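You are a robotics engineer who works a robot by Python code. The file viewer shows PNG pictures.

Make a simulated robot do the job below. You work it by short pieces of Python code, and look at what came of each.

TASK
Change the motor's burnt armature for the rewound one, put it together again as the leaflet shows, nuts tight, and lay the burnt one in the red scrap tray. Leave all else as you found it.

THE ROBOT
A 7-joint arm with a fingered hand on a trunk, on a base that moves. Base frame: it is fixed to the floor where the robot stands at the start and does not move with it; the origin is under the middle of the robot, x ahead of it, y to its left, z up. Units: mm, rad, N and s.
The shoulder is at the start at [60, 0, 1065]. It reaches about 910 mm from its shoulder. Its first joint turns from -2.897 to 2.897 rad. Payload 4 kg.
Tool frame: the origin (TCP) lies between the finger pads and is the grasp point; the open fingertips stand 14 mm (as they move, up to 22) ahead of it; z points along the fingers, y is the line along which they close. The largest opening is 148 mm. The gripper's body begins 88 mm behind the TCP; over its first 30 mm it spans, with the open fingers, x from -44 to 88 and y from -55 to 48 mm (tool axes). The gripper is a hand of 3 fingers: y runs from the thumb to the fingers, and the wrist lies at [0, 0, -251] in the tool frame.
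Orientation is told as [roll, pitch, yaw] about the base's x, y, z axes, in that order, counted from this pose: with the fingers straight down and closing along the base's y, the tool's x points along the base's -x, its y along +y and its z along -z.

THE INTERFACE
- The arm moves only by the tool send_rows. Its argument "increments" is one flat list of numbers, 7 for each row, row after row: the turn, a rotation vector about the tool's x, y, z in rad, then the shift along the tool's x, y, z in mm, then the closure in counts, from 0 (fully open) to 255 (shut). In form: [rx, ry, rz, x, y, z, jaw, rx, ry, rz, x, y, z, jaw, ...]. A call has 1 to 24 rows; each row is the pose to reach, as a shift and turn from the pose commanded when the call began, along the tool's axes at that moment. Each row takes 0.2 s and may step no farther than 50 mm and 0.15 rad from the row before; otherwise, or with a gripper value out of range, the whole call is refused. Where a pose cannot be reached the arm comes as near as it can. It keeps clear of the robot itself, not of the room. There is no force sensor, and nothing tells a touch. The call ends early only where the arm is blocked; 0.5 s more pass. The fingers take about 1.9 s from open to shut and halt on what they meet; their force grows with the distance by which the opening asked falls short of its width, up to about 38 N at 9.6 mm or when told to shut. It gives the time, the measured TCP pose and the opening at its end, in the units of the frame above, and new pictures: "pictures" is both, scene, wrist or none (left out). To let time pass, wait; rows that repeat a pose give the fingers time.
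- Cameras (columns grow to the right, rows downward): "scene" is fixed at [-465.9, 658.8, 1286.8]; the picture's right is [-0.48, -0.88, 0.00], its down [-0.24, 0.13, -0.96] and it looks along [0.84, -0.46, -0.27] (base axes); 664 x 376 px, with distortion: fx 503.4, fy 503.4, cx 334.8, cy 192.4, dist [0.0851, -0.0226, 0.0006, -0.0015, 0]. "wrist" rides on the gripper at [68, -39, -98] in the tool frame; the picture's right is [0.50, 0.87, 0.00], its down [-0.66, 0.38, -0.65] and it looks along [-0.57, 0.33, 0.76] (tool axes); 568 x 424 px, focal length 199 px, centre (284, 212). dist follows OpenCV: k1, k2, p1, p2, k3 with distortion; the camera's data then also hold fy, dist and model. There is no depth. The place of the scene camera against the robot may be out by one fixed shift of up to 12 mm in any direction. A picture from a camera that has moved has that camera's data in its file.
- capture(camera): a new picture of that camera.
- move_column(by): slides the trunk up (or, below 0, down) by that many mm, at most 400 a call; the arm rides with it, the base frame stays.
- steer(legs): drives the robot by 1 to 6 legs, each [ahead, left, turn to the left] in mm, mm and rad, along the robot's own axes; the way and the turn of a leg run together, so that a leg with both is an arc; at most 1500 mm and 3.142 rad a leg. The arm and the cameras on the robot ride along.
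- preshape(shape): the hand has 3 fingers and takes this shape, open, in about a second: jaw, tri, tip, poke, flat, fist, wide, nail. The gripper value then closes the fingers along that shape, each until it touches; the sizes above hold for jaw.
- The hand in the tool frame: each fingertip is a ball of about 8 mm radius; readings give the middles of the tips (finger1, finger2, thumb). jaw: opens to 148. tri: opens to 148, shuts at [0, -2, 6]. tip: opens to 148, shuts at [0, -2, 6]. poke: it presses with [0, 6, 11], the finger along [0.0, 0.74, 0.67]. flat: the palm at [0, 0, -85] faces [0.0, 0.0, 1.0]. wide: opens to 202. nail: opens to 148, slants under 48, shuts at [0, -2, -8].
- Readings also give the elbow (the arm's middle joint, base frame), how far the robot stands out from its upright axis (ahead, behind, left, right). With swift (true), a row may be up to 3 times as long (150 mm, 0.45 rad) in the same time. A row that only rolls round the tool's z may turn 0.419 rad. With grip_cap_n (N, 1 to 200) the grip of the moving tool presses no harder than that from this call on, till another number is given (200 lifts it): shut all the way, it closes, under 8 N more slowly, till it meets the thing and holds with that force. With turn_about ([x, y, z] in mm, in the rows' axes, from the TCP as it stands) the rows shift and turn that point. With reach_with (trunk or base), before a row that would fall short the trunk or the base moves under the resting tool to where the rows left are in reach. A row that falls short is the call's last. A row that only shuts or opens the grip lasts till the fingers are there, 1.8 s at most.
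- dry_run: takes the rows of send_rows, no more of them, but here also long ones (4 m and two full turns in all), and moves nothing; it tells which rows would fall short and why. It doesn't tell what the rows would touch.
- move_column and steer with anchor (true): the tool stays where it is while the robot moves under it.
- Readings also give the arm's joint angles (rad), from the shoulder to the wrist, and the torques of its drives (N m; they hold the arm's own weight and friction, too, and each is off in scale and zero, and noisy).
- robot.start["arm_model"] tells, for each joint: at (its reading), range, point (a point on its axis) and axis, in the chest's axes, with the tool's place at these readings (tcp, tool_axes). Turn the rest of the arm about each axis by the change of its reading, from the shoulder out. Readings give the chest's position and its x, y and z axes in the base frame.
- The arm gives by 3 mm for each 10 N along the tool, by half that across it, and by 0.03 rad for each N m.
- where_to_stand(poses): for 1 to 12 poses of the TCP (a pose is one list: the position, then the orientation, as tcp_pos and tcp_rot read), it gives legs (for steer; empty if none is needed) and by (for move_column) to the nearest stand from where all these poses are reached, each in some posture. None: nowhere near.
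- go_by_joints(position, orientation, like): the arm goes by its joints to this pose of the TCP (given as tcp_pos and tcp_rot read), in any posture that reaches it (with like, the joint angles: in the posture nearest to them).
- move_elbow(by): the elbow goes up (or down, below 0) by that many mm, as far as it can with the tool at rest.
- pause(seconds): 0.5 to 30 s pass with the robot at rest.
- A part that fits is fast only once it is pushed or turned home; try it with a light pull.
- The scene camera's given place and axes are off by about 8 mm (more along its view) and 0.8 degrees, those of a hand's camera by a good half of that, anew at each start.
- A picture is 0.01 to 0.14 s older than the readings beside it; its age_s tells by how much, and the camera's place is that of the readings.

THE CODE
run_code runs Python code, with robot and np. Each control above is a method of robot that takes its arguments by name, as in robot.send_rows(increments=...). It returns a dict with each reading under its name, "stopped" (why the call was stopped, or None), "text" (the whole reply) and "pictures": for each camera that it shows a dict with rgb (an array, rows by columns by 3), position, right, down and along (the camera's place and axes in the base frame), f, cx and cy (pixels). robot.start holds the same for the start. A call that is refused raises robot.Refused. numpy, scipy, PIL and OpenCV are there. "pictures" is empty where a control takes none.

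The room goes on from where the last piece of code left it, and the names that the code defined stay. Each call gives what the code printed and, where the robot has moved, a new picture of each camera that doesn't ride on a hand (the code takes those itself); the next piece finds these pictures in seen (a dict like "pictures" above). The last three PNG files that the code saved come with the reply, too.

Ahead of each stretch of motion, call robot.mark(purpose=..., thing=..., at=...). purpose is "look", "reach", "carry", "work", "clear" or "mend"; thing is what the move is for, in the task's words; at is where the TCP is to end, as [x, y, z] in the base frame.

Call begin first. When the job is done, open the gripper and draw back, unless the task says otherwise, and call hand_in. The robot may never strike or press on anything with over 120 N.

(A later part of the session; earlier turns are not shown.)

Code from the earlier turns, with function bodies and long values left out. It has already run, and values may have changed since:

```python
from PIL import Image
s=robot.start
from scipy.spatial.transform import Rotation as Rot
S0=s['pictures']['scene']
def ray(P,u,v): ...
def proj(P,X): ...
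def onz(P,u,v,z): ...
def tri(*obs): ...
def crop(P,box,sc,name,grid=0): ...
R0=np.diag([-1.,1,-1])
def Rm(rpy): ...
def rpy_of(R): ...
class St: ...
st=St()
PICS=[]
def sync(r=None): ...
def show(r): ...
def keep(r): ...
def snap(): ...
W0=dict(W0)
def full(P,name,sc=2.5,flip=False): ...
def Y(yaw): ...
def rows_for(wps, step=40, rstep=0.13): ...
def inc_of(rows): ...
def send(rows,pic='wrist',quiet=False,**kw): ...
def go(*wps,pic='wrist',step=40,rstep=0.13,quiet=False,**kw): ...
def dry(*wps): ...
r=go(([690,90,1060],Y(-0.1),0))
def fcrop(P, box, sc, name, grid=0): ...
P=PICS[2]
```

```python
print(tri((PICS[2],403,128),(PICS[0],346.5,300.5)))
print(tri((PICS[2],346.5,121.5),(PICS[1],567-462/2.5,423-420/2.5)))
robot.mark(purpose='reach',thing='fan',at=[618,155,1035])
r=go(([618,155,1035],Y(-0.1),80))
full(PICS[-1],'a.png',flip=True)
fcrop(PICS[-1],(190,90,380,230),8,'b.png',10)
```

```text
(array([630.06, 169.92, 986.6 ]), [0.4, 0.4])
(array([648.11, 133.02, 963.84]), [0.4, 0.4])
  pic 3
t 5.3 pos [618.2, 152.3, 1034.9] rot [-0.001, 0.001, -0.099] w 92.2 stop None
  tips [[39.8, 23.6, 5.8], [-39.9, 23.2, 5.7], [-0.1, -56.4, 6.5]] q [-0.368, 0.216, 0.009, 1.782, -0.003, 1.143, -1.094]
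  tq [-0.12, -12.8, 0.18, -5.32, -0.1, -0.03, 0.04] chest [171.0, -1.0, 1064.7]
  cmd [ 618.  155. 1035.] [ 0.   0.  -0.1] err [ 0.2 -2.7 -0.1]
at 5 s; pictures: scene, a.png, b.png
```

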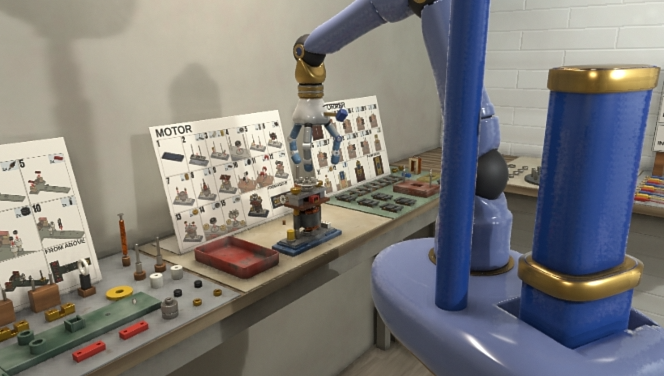

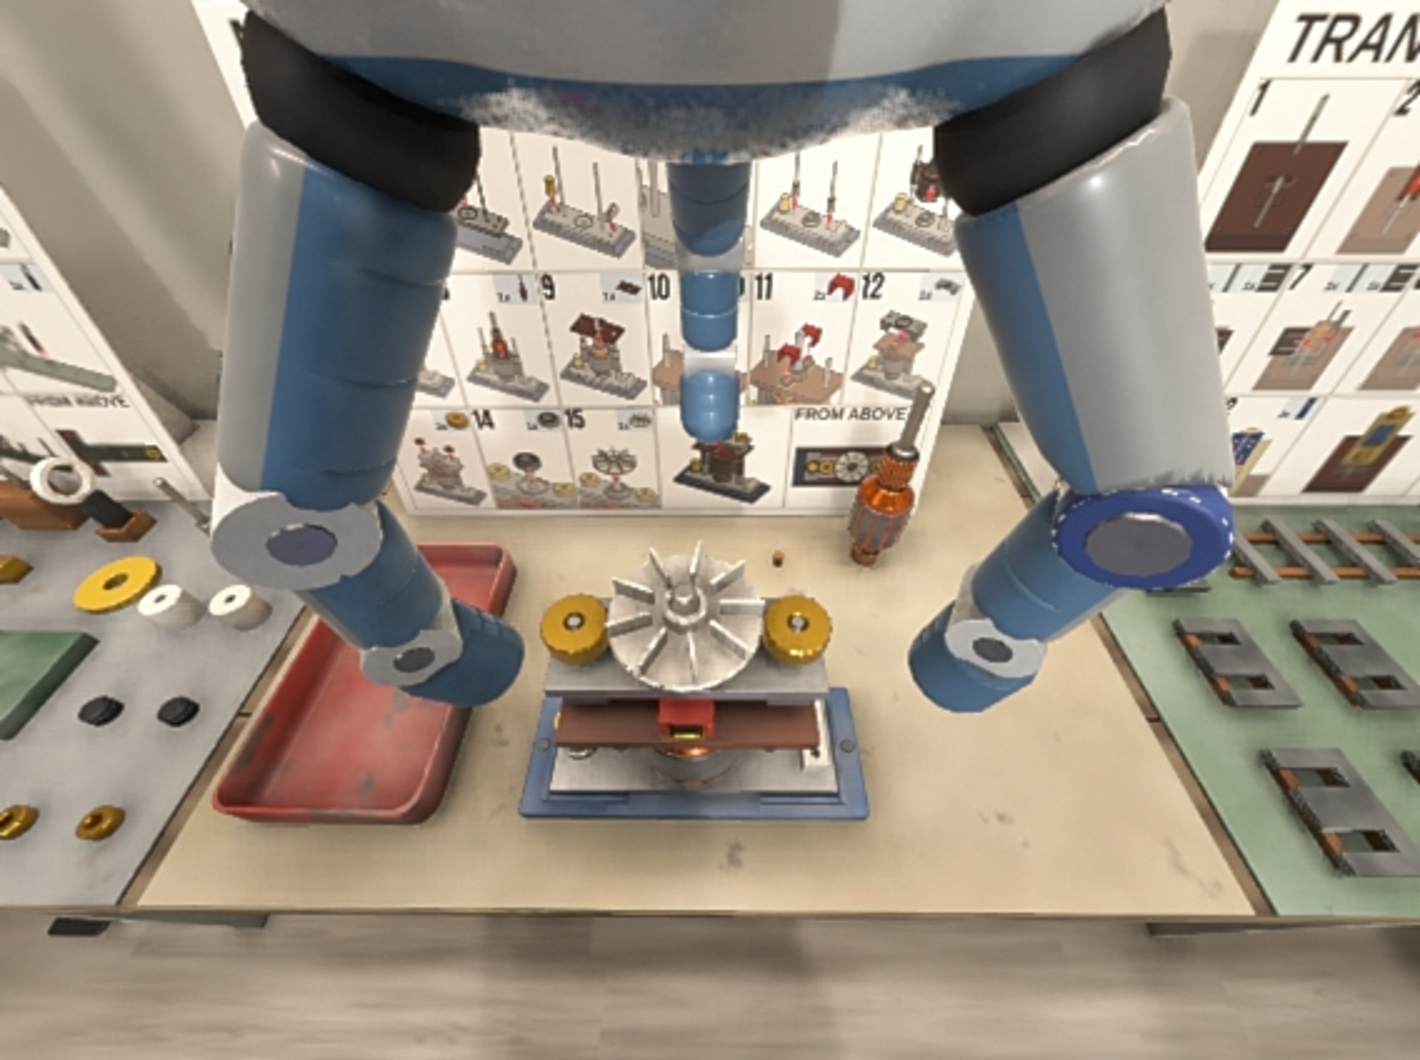

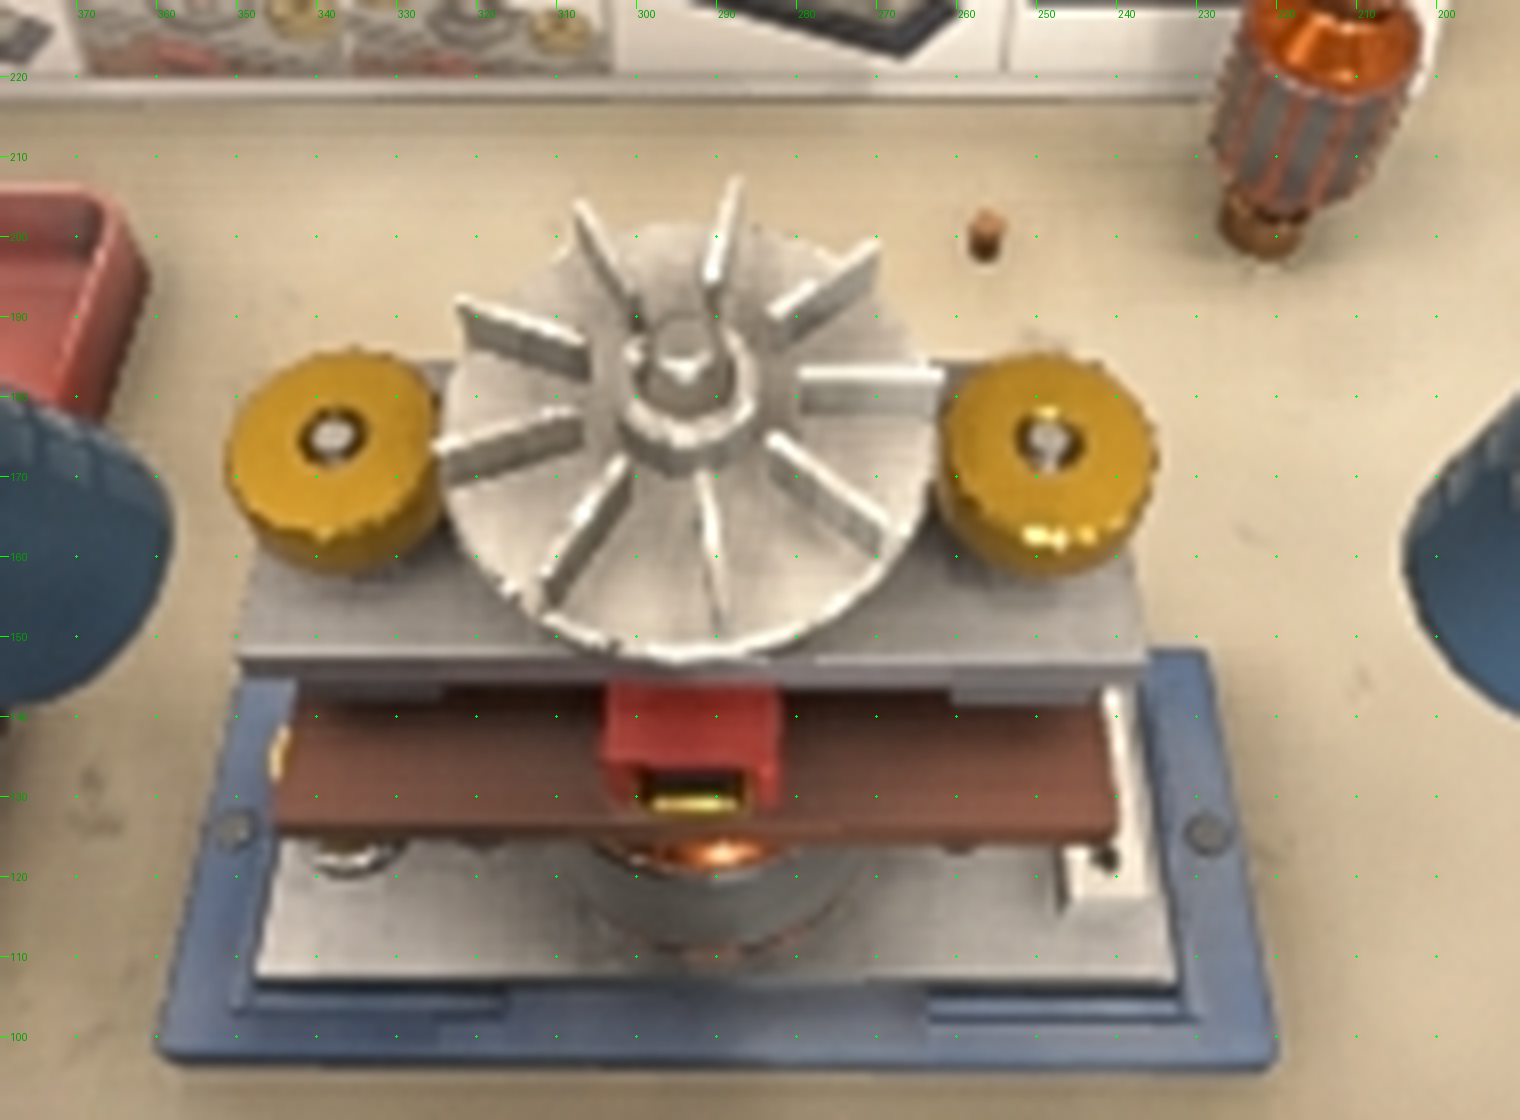

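```python
for P in PICS:
    Rc=np.array([P['right'],P['down'],P['along']]).T
    print(P['tR'].T@(P['position']-P['tp']), np.round(Rot.from_matrix(P['tR'].T@Rc).as_rotvec(),4))
obs={'shaft':{2:(402.8,128.3),3:(294.0,186.3)},'studR':{2:(346.6,121.5),3:(248.5,174.8)},'studL':{2:(439,121.3),3:(338,175)},'screwR':{2:(290.3,91.2),3:(228.6,125.4)},
'bridgeFR':{2:(335,93),3:(236.3,146.8)},'bridgeFL':{2:(452.5,93.8),3:(349.8,147.5)},'plateFR':{2:(330.3,75.3),3:(240,125.3)},'plateFL':{2:(440.3,76),3:(345.3,126.4)},
'baseFR':{2:(299.8,69.6),3:(232.5,106.8)},'baseFL':{2:(416.7,70.6),3:(347.6,107.6)},'hole1':{2:(309,84.6),3:(241.5,122.3)},'small':{2:(302.3,176.3),3:(256.2,201.3)},'newtop':{2:(260.6,234.6),3:(196.6,267.8)}}
for k,o in obs.items(): print(k,*tri(*[(PICS[i],*uv) for i,uv in o.items()]))
fcrop(PICS[3],(180,190,420,330),6,'a.png',10)
```

```text
[ 67.5  -38.3  -97.64] [-0.64 -0.37  1.  ]
[ 67.51 -41.1  -98.47] [-0.64 -0.37  1.  ]
[ 66.04 -38.55 -97.75] [-0.64 -0.38  1.  ]
[ 67.91 -38.69 -95.99] [-0.65 -0.38  1.  ]
shaft [629.47 167.29 989.79] [0.9, 0.9]
studR [647.07 129.79 969.72] [0.9, 0.9]
studL [612.56 204.72 970.97] [0.9, 0.9]
screwR [665.75  86.1  832.31] [0.9, 0.9]
bridgeFR [633.33 111.65 954.22] [1.1, 1.1]
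bridgeFL [590.49 206.07 956.78] [1.4, 1.4]
plateFR [624.53 107.3  924.35] [0.9, 0.9]
plateFL [581.29 201.79 930.32] [1.3, 1.3]
baseFR [637.26  86.02 839.96] [1.1, 1.1]
baseFL [574.96 225.5  841.69] [1.2, 1.2]
hole1 [645.98 103.18 854.3 ] [0.7, 0.7]
small [783.94 168.27 827.98] [0.5, 0.5]
newtop [815.24 108.81 974.03] [1.1, 1.1]
at 5 s; pictures: a.png
```

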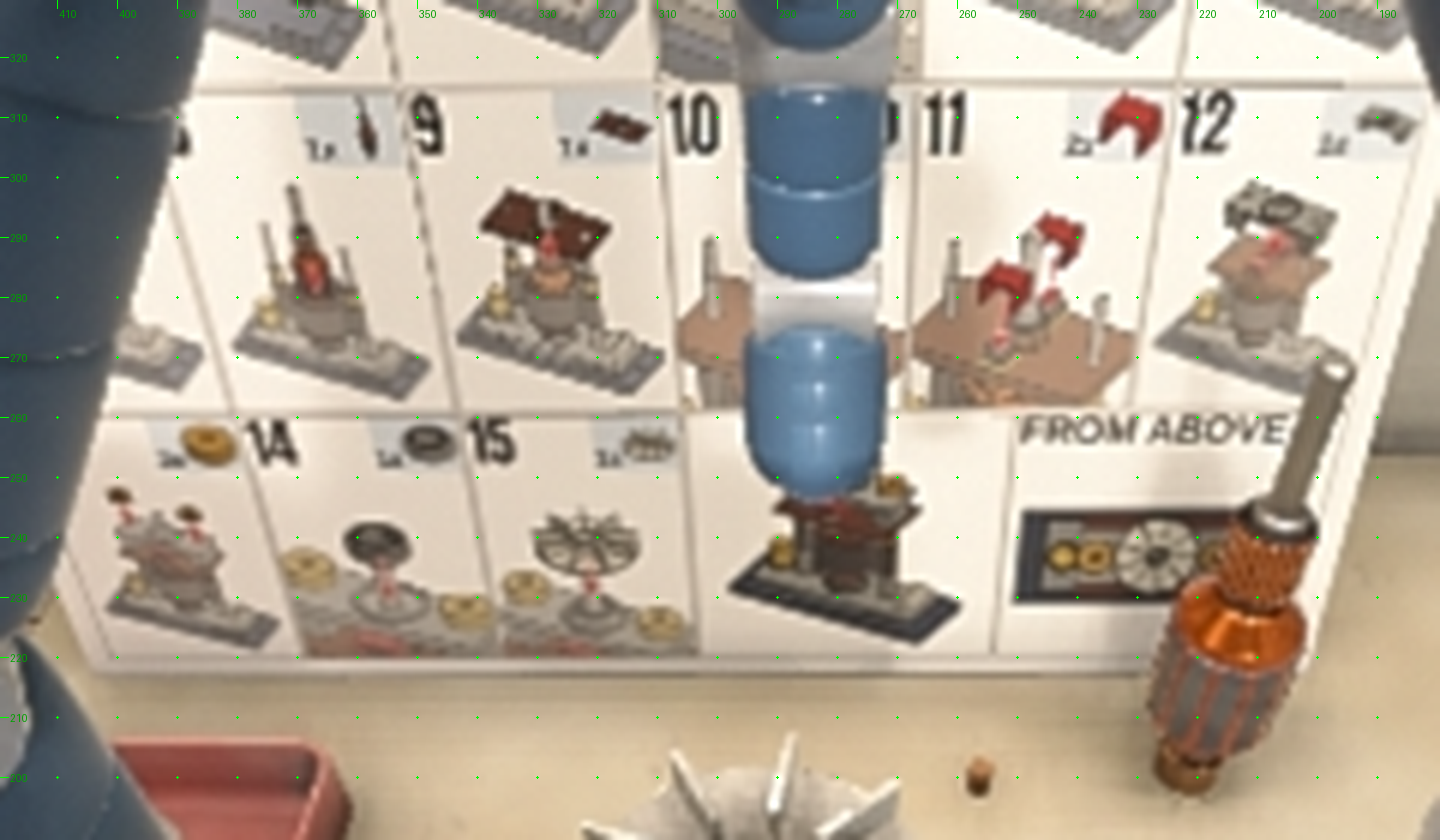

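```python
from PIL import ImageDraw
CR=np.array([[0.5,0.866,0],[-0.655,0.378,-0.654],[-0.566,0.327,0.7565]]).T
u_,_,v_=np.linalg.svd(CR);CR=u_@v_
CP=np.array([67.5,-39,-97.7])
def camRt(P): return np.array([P['right'],P['down'],P['along']]).T,np.array(P['position'],float)
for P in PICS:
    Rc,pc=camRt(P);Rt=Rc@CR.T;print(pc-Rt@CP,rpy_of(Rt)*1000,P['tp'],rpy_of(P['tR'])*1000)
def toolcam(): return dict(position=CP,right=CR[:,0],down=CR[:,1],along=CR[:,2],f=198.8,cx=284.,cy=212.)
def sphere_outline(C,c,r,n=60):
    d=c-C['position'];L=np.linalg.norm(d);d=d/L
    a=np.cross(d,[0.3,0.2,1]);a/=np.linalg.norm(a);b=np.cross(d,a)
    rr=r*np.sqrt(1-r*r/L/L);cc=c-d*r*r/L
    th=np.linspace(0,2*np.pi,n);return cc+rr*(np.outer(np.cos(th),a)+np.outer(np.sin(th),b))
def overlay(P,curves,box,sc,name,flip=True,C=None,dots=()):
    C=C or P
    im=Image.fromarray(P['rgb']).crop(box);im=im.resize((int(im.width*sc),int(im.height*sc)),Image.LANCZOS)
    d=ImageDraw.Draw(im)
    for c in curves:
        uv=(np.atleast_2d(proj(C,c))+.5-np.array(box[:2]))*sc
        d.line([tuple(x) for x in uv],fill=(0,255,0))
    for c in dots:
        x,y=(proj(C,c)+.5-np.array(box[:2]))*sc;d.ellipse([x-2,y-2,x+2,y+2],fill=(255,0,255))
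    (im.rotate(180) if flip else im).save(name)
C=toolcam()
for i,n in((2,'a.png'),(3,'b.png')):
    overlay(PICS[i],[sphere_outline(C,t,8) for t in PICS[i]['tips']],(100,100,480,300),4,n,C=C)
```

```text
[ 361.21 -161.16 1112.5 ] [0.34 0.18 1.6 ] [ 361.5 -162.  1112.7] [ 0. -2.  0.]
[ 529.93 -162.99 1113.14] [-0.86  0.25 -1.6 ] [ 530.3 -160.7 1112.7] [ 0. -4.  0.]
[ 691.45   88.1  1061.81] [ -0.46   2.51 -97.88] [ 689.8   88.2 1061.8] [  3.   4. -97.]
[ 618.1   152.5  1033.34] [ -1.89  -1.72 -99.68] [ 618.2  152.3 1034.9] [ -1.   1. -99.]
at 5 s; pictures: a.png, b.png
```

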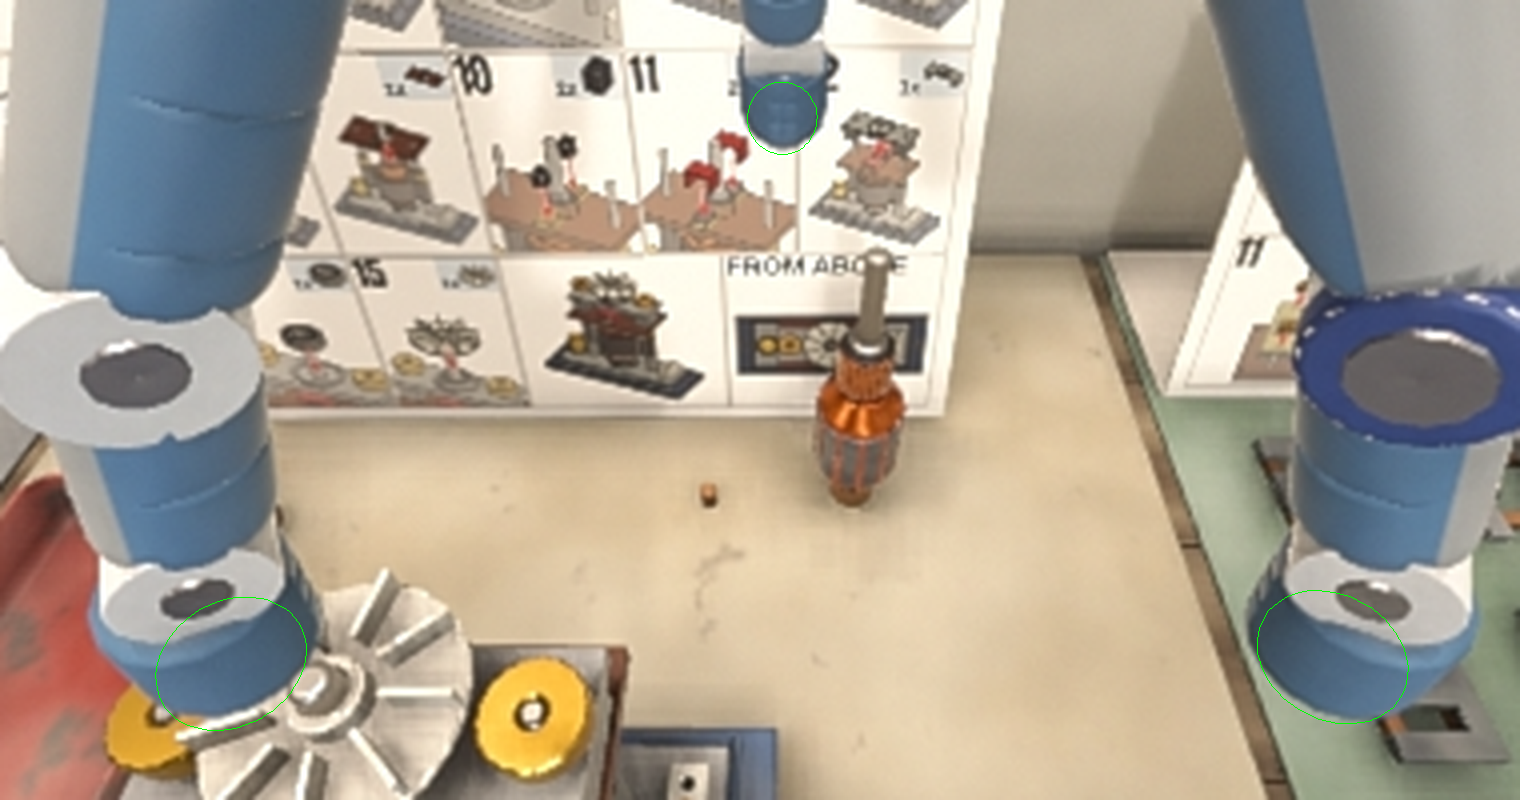

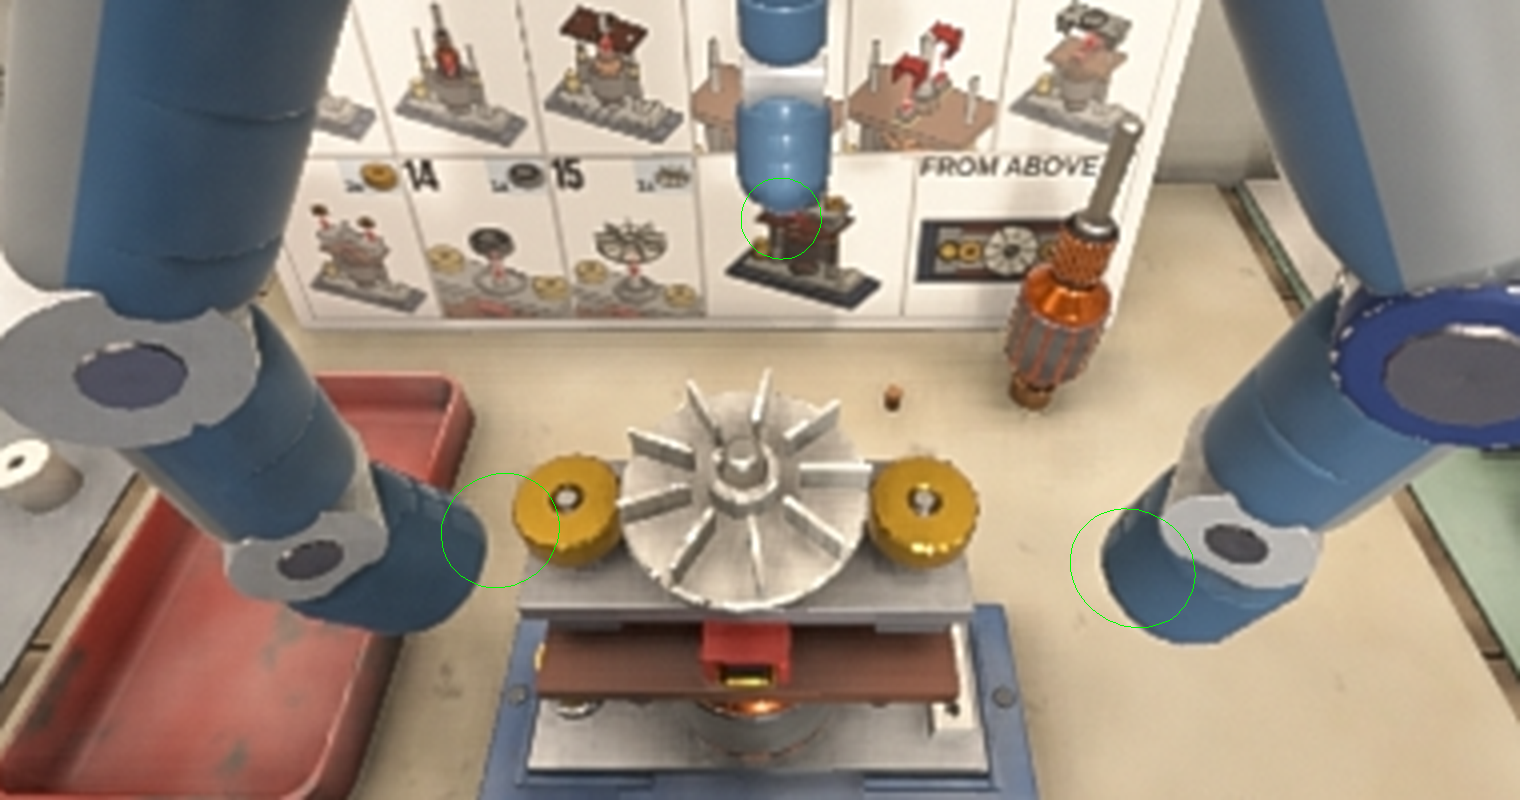

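```python
r=robot.capture(camera='wrist');print(r.keys(),r['text'])
r=robot.pause(seconds=0.5);keep(r);show(r)
P=snap()
print([ (p['age_s']) for p in PICS])
Rc,pc=camRt(P);Rt=Rc@CR.T;print(pc-Rt@CP,rpy_of(Rt)*1000,P['tp'],rpy_of(P['tR'])*1000)
overlay(P,[sphere_outline(C,t,8) for t in P['tips']],(100,100,480,300),4,'a.png',C=C)
```

```text
dict_keys(['stopped', 'text', 'taken', 'pictures']) taken
t 6.1 pos [618.3, 152.3, 1035.0] rot [-0.001, 0.0, -0.097] w 98.9 stop None
  tips [[51.3, 28.9, 6.8], [-51.1, 28.8, 6.3], [0.5, -59.2, 6.4]] q [-0.368, 0.216, 0.009, 1.782, -0.003, 1.143, -1.094]
  tq [0.01, -12.38, 0.23, -5.16, 0.01, 0.04, -0.02] chest [171.0, -1.1, 1064.7]
  pic 4
[0.105, 0.113, 0.099, 0.121, 0.121]
[ 618.27  152.48 1033.55] [ -1.41  -1.59 -99.06] [ 618.3  152.3 1035. ] [ -1.   0. -97.]
at 6 s; pictures: scene, a.png
```

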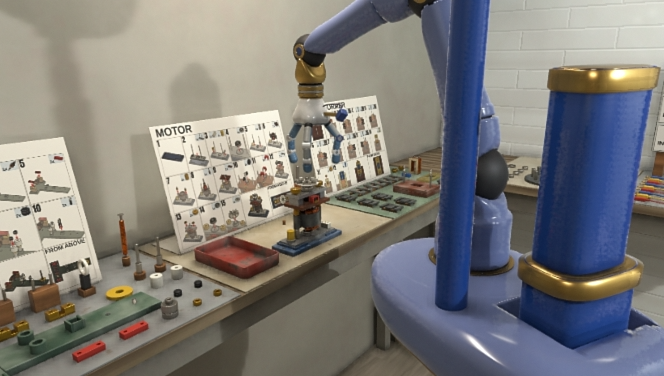

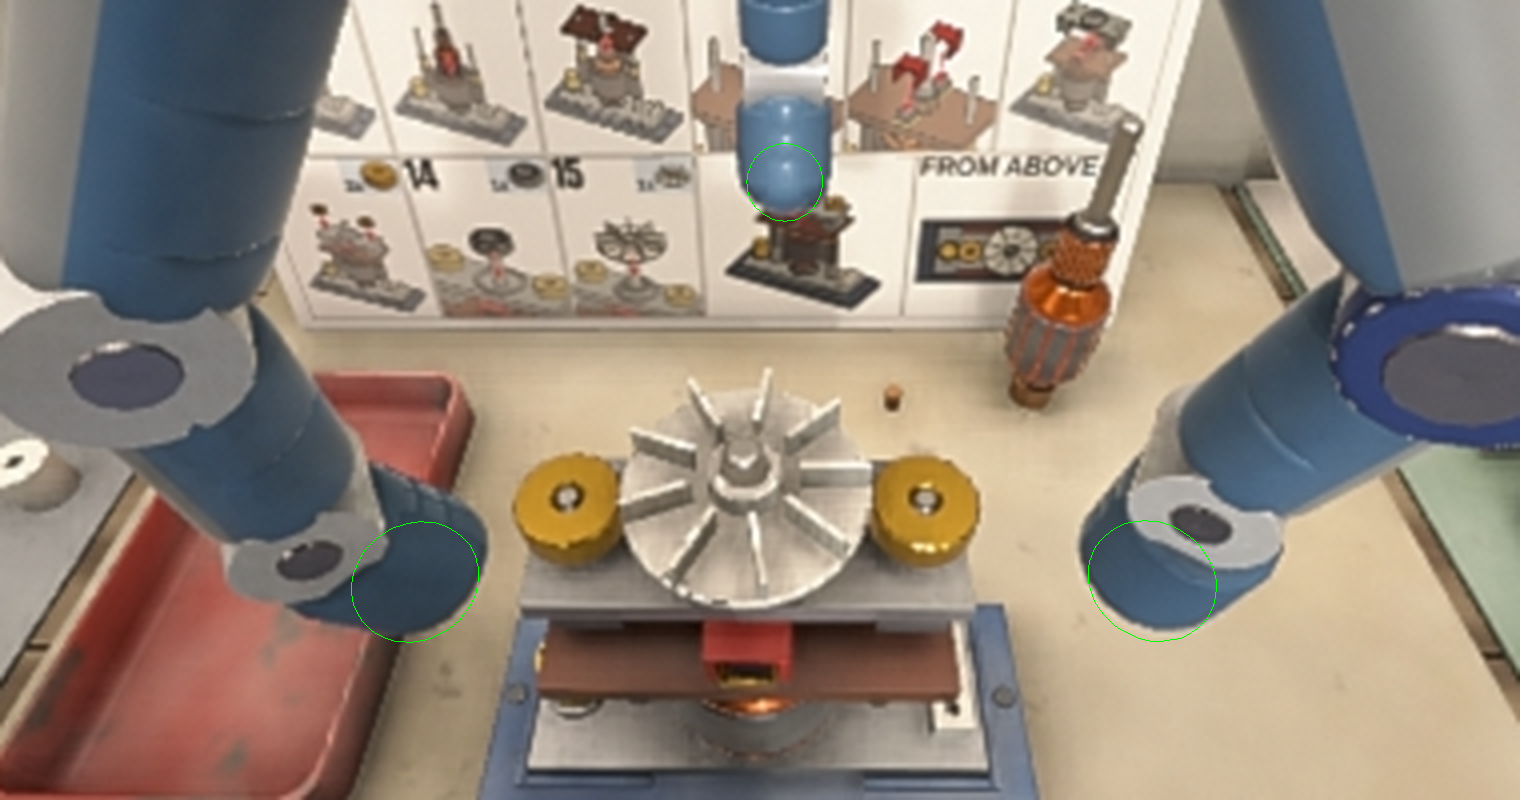

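```python
from scipy.optimize import least_squares
def circ(c,r,n=60):
    th=np.linspace(0,2*np.pi,n);return np.array(c,float)+r*np.c_[np.cos(th),np.sin(th),0*th]
def fitcirc(obs,x0,fix=()):
    x0=np.array(x0,float);free=[i for i in range(4) if i not in fix]
    def res(x):
        y=x0.copy();y[free]=x
        return [np.linalg.norm(onz(P,u,v,y[2])[:2]-y[:2])-y[3] for P,pts in obs for u,v in pts]
    o=least_squares(res,x0[free]);y=x0.copy();y[free]=o.x;return y,np.std(o.fun)
def px(box,sc,X,Yy): return (box[2]-X/sc-.5,box[3]-Yy/sc-.5)
b3=(190,90,380,230);b2=(275,50,465,170)
f3=[px(b3,8,*q) for q in [(690,660),(520,608),(443,470),(462,375),(660,224),(800,237),(905,330),(938,440),(860,598)]]
f2=[px(b2,8,*q) for q in [(450,670),(330,622),(277,520),(610,620),(740,520),(810,390),(822,260),(740,140),(620,127)]]
print('fan',fitcirc([(PICS[3],f3),(PICS[2],f2)],[630,167,975,28]))
n3=[px(b3,8,*q) for q in [(1045,353),(1158,455),(940,440),(1055,548),(1125,385),(975,375)]]
n2=[px(b2,8,*q) for q in [(965,275),(1060,360),(832,420),(925,508),(1025,465),(865,322)]]
print('nutR',fitcirc([(PICS[3],n3),(PICS[2],n2)],[647,130,970,13]))
AX=np.array([629.8,167.3]);ang=np.radians(24.7);N=np.array([np.cos(ang),np.sin(ang),0]);T=np.array([-np.sin(ang),np.cos(ang),0])
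def M(n,t,z): return np.array([AX[0],AX[1],z])+n*N+t*T
def toM(X): d=np.array(X)-[AX[0],AX[1],0];return np.array([d@N,d@T,X[2]])
for k,o in obs.items(): print(k,toM(tri(*[(PICS[i],*uv) for i,uv in o.items()])[0]))
P=PICS[4]
for k,(X,Yy) in {'edgeL':(135,908),'edgeR':(1258,914),'leafBR':(915,517),'leafBL':(410,515),'trayFR':(435,815),'holder':(865,562),'matback':(985,428)}.items(): print(k,toM(onz(P,567.5-X/2.5,423.5-Yy/2.5,820)))
```

```text
fan (array([630.36, 167.58, 973.7 ,  28.26]), np.float64(0.9704497356996349))
nutR (array([646.91, 129.63, 968.55,  12.64]), np.float64(0.9079194329623064))
shaft [ -0.3    0.13 989.79]
studR [  0.01 -41.3  969.72]
studL [ -0.02  41.2  970.97]
screwR [ -1.27 -88.79 832.31]
bridgeFR [-20.05 -52.03 954.22]
bridgeFL [-19.51  51.65 956.78]
plateFR [-29.86 -52.31 924.35]
plateFL [-29.66  51.61 930.32]
baseFR [-27.18 -76.96 839.96]
baseFL [-25.5   75.79 841.69]
hole1 [-12.09 -65.02 854.3 ]
small [140.44 -63.53 827.98]
newtop [ 144.03 -130.63  974.03]
edgeL [-73.64 276.95 820.  ]
edgeR [ -79.6  -281.31  820.  ]
leafBR [ 186.99 -184.95  820.  ]
leafBL [191.34 242.66 820.  ]
trayFR [-33.61 142.19 820.  ]
holder [ 139.64 -132.49  820.  ]
matback [ 307.4  -289.11  820.  ]
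at 6 s; pictures: none, as the robot has not moved
```

```python
am=s['arm_model']
def fk(q,chest=(171,-1.05,1064.7)):
    Rr=np.eye(3);t=np.zeros(3)
    for i in range(7):
        a=np.array(am['axis'][i]);a=a/np.linalg.norm(a);pt=np.array(am['point'][i]);Ri=Rot.from_rotvec(a*(q[i]-am['at'][i])).as_matrix()
        t=Rr@(pt-Ri@pt)+t;Rr=Rr@Ri
    return Rr@np.array(am['tcp'])+t+np.array(chest),Rr@np.array(am['tool_axes']).T
def campose(P):
    Rc,pc=camRt(P);Rt=Rc@CR.T;u_,_,v_=np.linalg.svd(Rt);Rt=u_@v_;return pc-Rt@CP,Rt
_keep=keep
def keep(r):
    n=len(PICS);_keep(r)
    if len(PICS)>n: PICS[-1]['q']=r['joint angles'];PICS[-1]['chest']=r['chest position'];PICS[-1]['cmd']=(st.p.copy(),st.R.copy())
def report(P):
    a,Ra=campose(P);b,Rb=fk(P['q'],P['chest'])
    print('  M: read',toM(P['tp']),(rpy_of(P['tR'])*1000).round(0),'cam',toM(a),(rpy_of(Ra)*1000).round(0),'fk',toM(b),(rpy_of(Rb)*1000).round(0))
for i,q,c in[(0,s['joint angles'],s['chest position']),(1,s['joint angles'],[168.8,-1.2,1064.3]),(2,[-0.23,0.349,-0.056,1.511,0.021,1.285,-1.302],[171,-1.1,1064.7]),(3,st.last['joint angles'],[171,-1.05,1064.7]),(4,st.last['joint angles'],[171,-1.05,1064.7])]:
    PICS[i]['q']=q;PICS[i]['chest']=c;report(PICS[i])
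def jr(r): return (82-r)/74*255
YN=ang-np.pi/6
st.p=np.array([618.2,152.4,1034.3])
robot.mark(purpose='reach',thing='fan',at=list(M(0,0,980)))
r=go((M(0,0,1005),Y(YN),jr(46),20),(M(0,0,998),None,None),(None,None,None))
report(PICS[-1])
P=PICS[-1]
overlay(P,[sphere_outline(C,t,8) for t in P['tips']],(150,110,420,290),5,'a.png',C=C,dots=[np.array([0,0,z]) for z in range(0,40,5)])
```

```text
M: read [-381.36 -187.06 1112.7 ] [ 0. -2.  0.] cam [-381.26 -186.18 1112.5 ] [0. 0. 2.] fk [-381.52 -188.12 1113.5 ] [-1.  0. -0.]
  M: read [-227.46 -256.41 1112.7 ] [ 0. -4.  0.] cam [-228.74 -258.34 1113.15] [-1.  0. -2.] fk [-229.06 -258.69 1112.4 ] [-1.  0. -0.]
  M: read [  21.46  -96.94 1061.8 ] [  3.   4. -97.] cam [  22.9   -97.71 1061.81] [ -0.   3. -98.] fk [  22.47  -99.27 1061.01] [  0.   3. -97.]
  M: read [ -16.81   -8.78 1034.9 ] [ -1.   1. -99.] cam [ -16.82   -8.56 1033.34] [  -2.   -2. -100.] fk [ -15.93   -9.6  1034.42] [ -0.  -1. -99.]
  M: read [ -16.72   -8.82 1035.  ] [ -1.   0. -97.] cam [ -16.67   -8.64 1033.55] [ -1.  -2. -99.] fk [ -15.93   -9.6  1034.42] [ -0.  -1. -99.]
  pic 5
t 7.1 pos [631.7, 169.5, 996.5] rot [-0.002, -0.001, -0.088] w 76.1 stop None
  tips [[39.8, 22.8, 6.5], [-39.4, 23.4, 5.7], [0.1, -45.5, 5.8]] q [-0.38, 0.305, 0.021, 1.778, -0.007, 1.059, -1.077]
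  tq [0.22, -13.94, -0.01, -4.73, 0.01, -0.07, 0.02] chest [171.0, -1.1, 1064.7]
  cmd [629.8 167.3 998. ] [ 0.    0.   -0.09] err [ 1.9  2.2 -1.5]
  M: read [  2.65   1.2  996.5 ] [ -2.  -1. -88.] cam [  2.07  -0.24 998.42] [ -1.   0. -90.] fk [  2.64  -1.   997.68] [  0.   0. -90.]
at 7 s; pictures: scene, a.png
```

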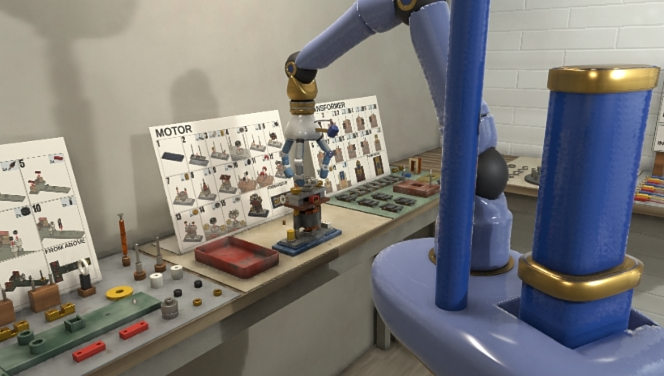

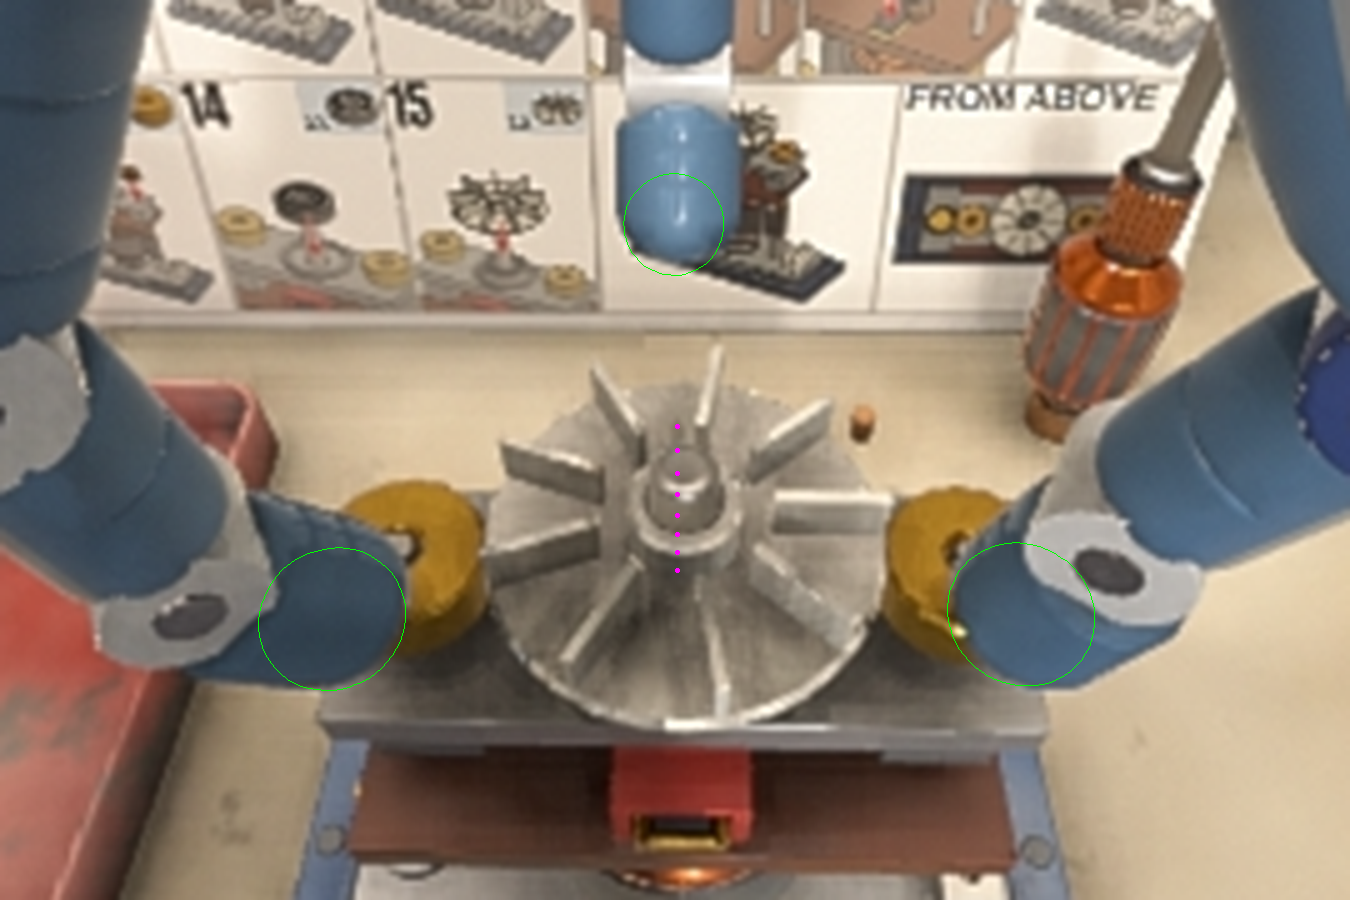

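```python
r=go((M(-1.5,0,980),None,None,10),pic=None,quiet=True)
r=go((None,None,255),(None,None,255),grip_cap_n=15)
report(PICS[-1])
def tipc(t):
    t=np.array(t);A=2*(t[1:,:2]-t[0,:2]);b=(t[1:,:2]**2).sum(1)-(t[0,:2]**2).sum();c=np.linalg.solve(A,b);return c,np.linalg.norm(t[0,:2]-c)
print(tipc(r['fingertips']))
def wv(name='a.png',P=None,box=(170,120,400,290),sc=6,tips=True,curves=(),dots=None):
    P=P or PICS[-1]
    overlay(P,([sphere_outline(C,t,8) for t in P['tips']] if tips else [])+list(curves),box,sc,name,C=C,dots=[np.array([0,0,z]) for z in range(0,50,10)] if dots is None else dots)
wv()
```

```text
pic 6
t 10.6 pos [631.4, 168.2, 980.0] rot [0.001, 0.0, -0.088] w 26.2 stop None
  tips [[8.6, 5.2, -0.9], [1.3, -1.6, -1.6], [0.0, -14.1, 0.8]] q [-0.379, 0.321, 0.023, 1.812, -0.009, 1.007, -1.075]
  tq [-0.1, -13.46, 0.38, -4.14, 0.08, 0.68, 0.05] chest [171.3, -1.0, 1064.7]
  cmd [628.44 166.67 980.  ] [ 0.    0.   -0.09] err [2.96 1.53 0.  ]
  M: read [  1.83   0.15 980.  ] [  1.   0. -88.] cam [  0.93  -0.43 981.24] [ -1.  -1. -89.] fk [  1.71  -0.84 980.64] [  0.  -2. -90.]
(array([15.36, -9.38]), np.float64(16.07309726160276))
at 11 s; pictures: scene, a.png
```

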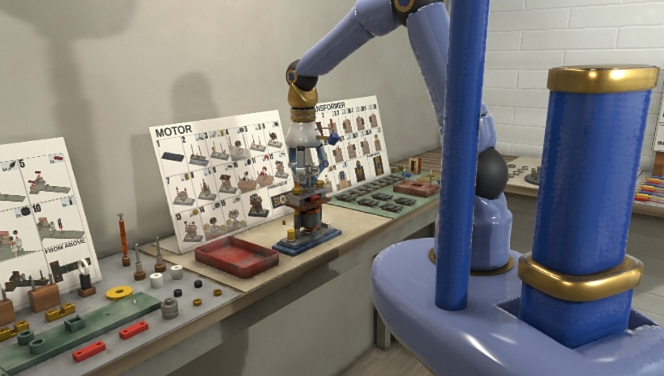

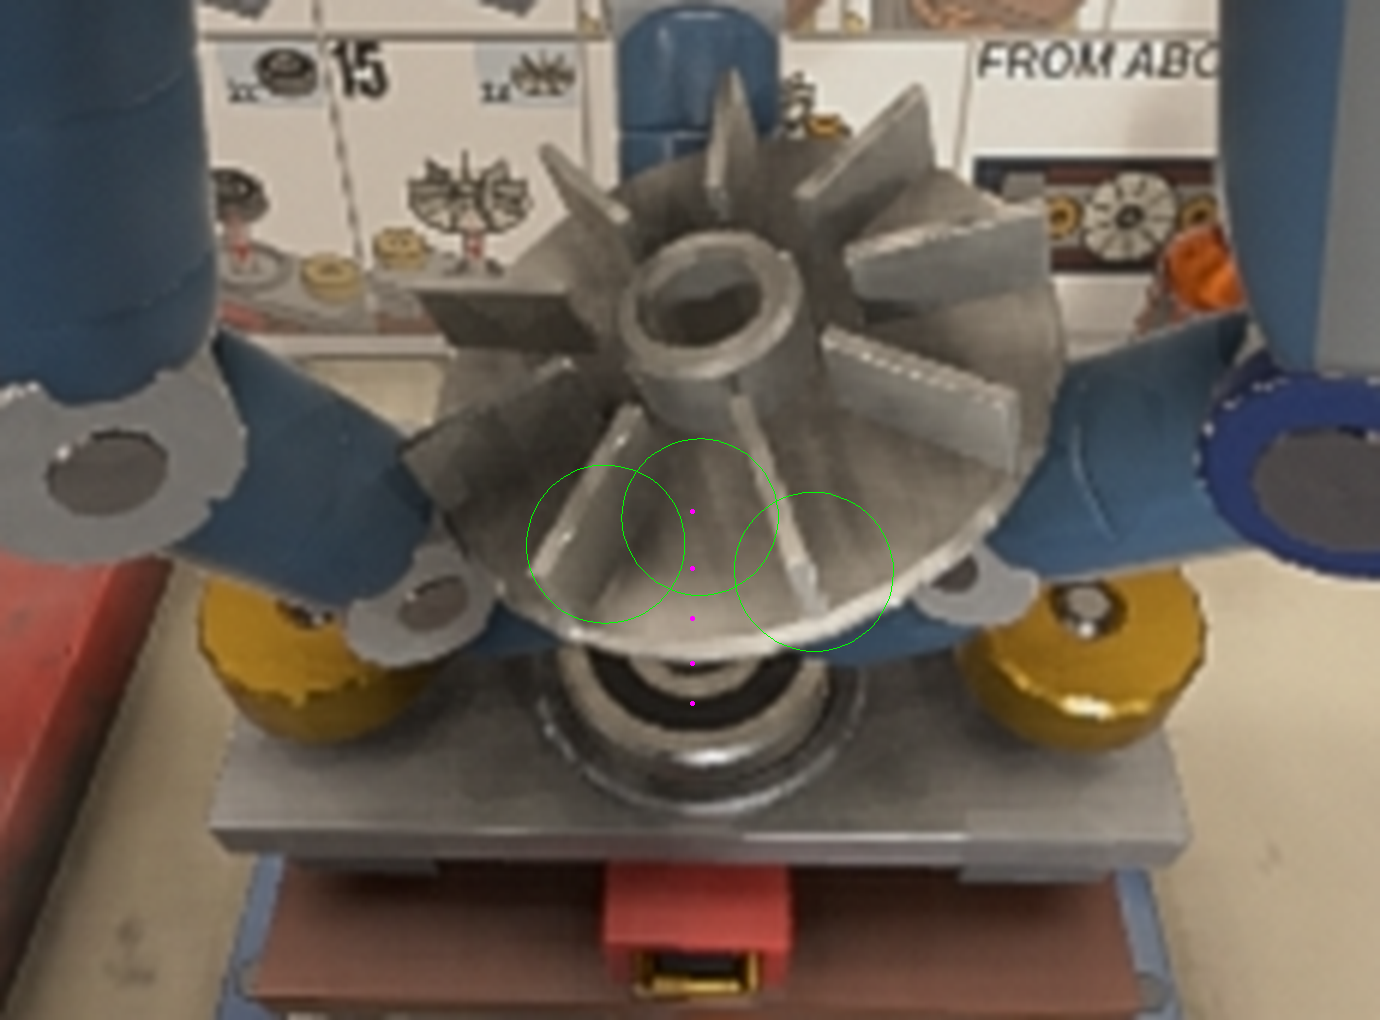

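```python
P=snap();full(P,'a.png',flip=True)
Sx=robot.capture(camera='scene')['pictures']['scene'];crop(Sx,(270,115,350,215),10,'b.png',10)
```

```text
pic 7
at 11 s; pictures: a.png, b.png
```

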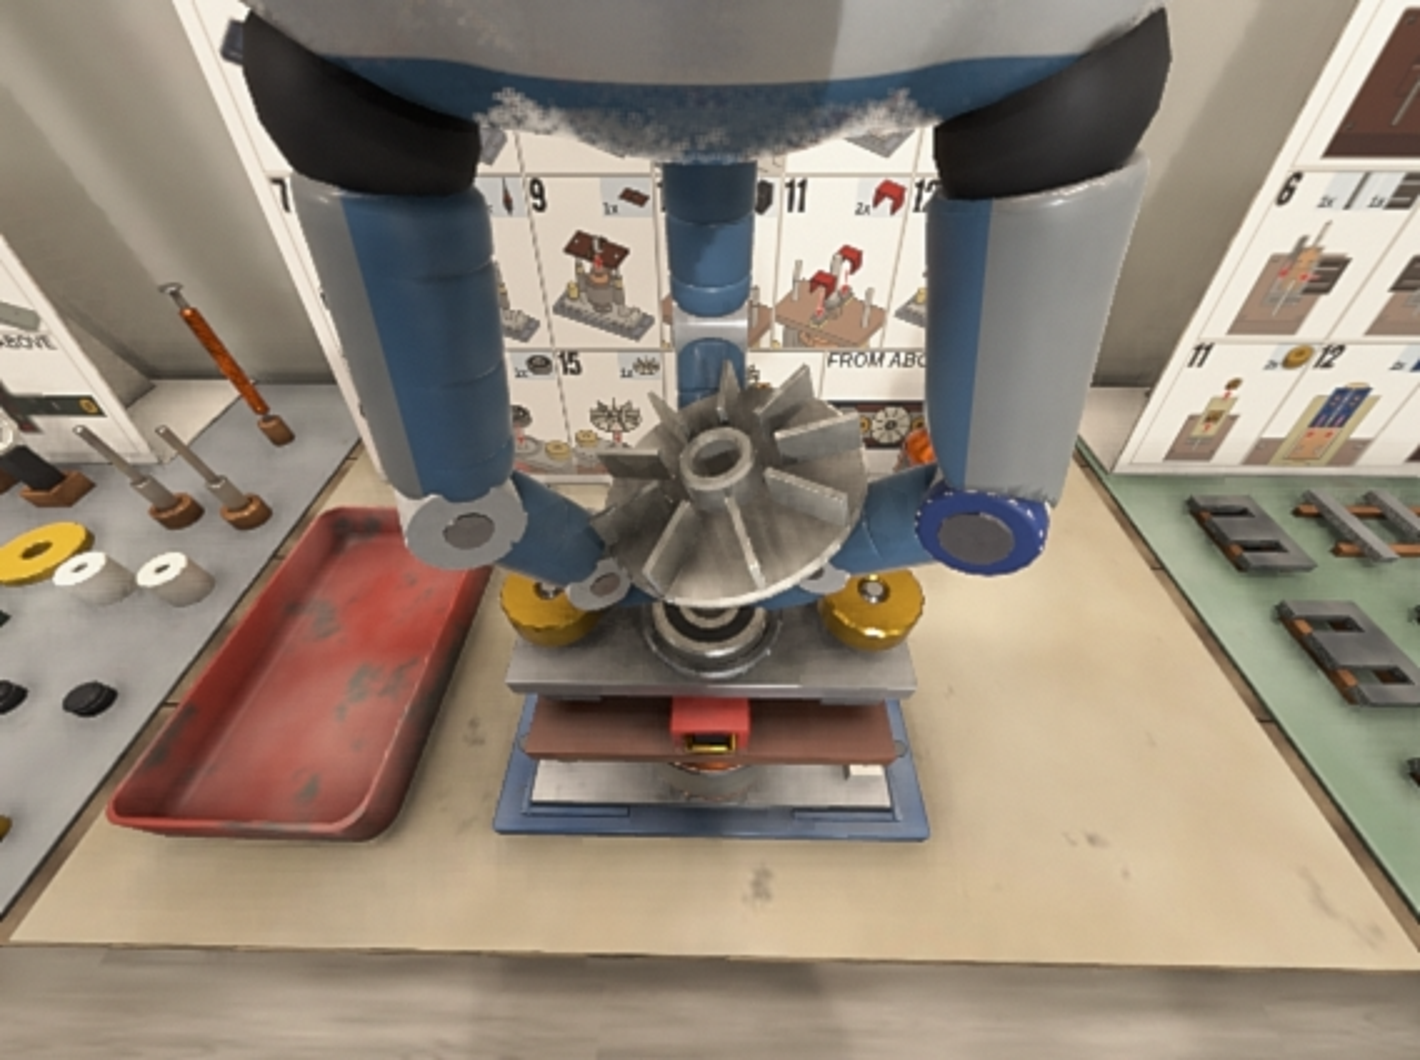

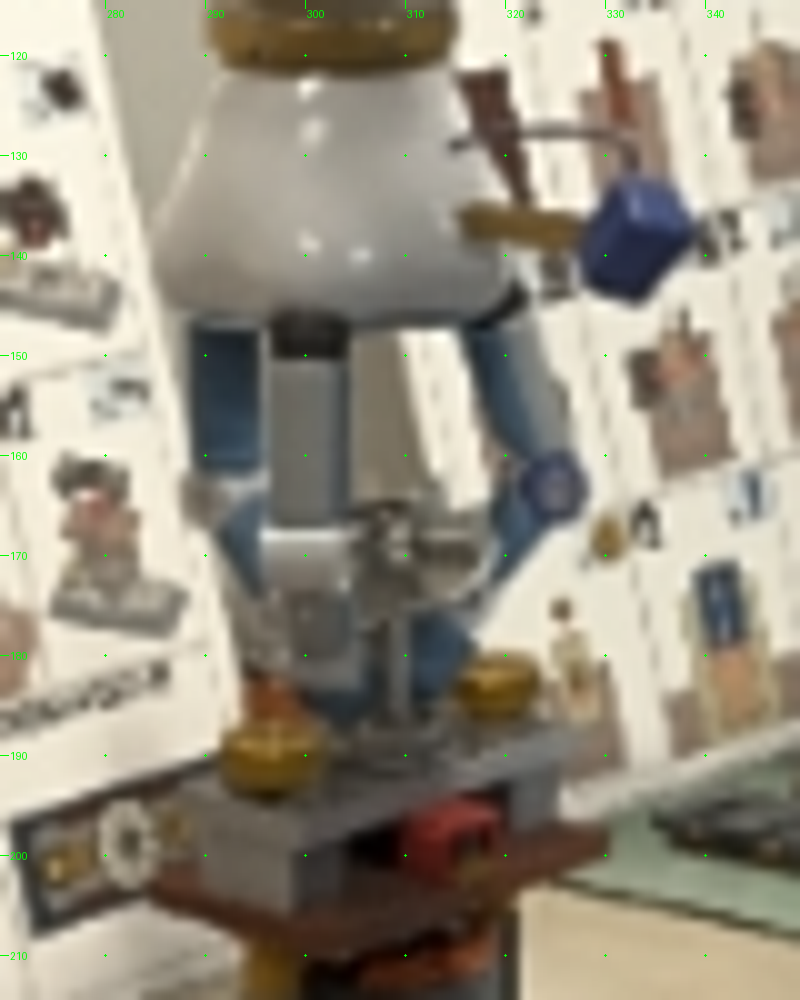

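```python
robot.mark(purpose='carry',thing='fan',at=list(M(-15,-235,838)))
r=go((None,None,jr(17)),(M(-1.5,0,992),None,None,6),(M(-1.5,0,1015),None,None,12))
report(PICS[-1])
wv()
```

```text
pic 8
t 12.2 pos [629.5, 167.7, 1015.7] rot [0.001, 0.001, -0.091] w 15.7 stop None
  tips [[14.1, 7.3, 4.6], [-8.2, 4.7, 3.6], [-0.2, -15.6, 6.3]] q [-0.375, 0.278, 0.026, 1.758, -0.009, 1.107, -1.077]
  tq [-0.32, -14.15, 0.36, -5.28, -0.01, 0.08, 0.08] chest [171.1, -1.1, 1064.7]
  cmd [ 628.44  166.67 1015.  ] [ 0.    0.   -0.09] err [1.06 1.03 0.7 ]
  M: read [  -0.11    0.49 1015.7 ] [  1.   1. -91.] cam [  -0.77   -1.3  1016.31] [ -1.   1. -90.] fk [  -0.34   -1.52 1015.47] [ -1.   1. -90.]
at 12 s; pictures: scene, a.png
```

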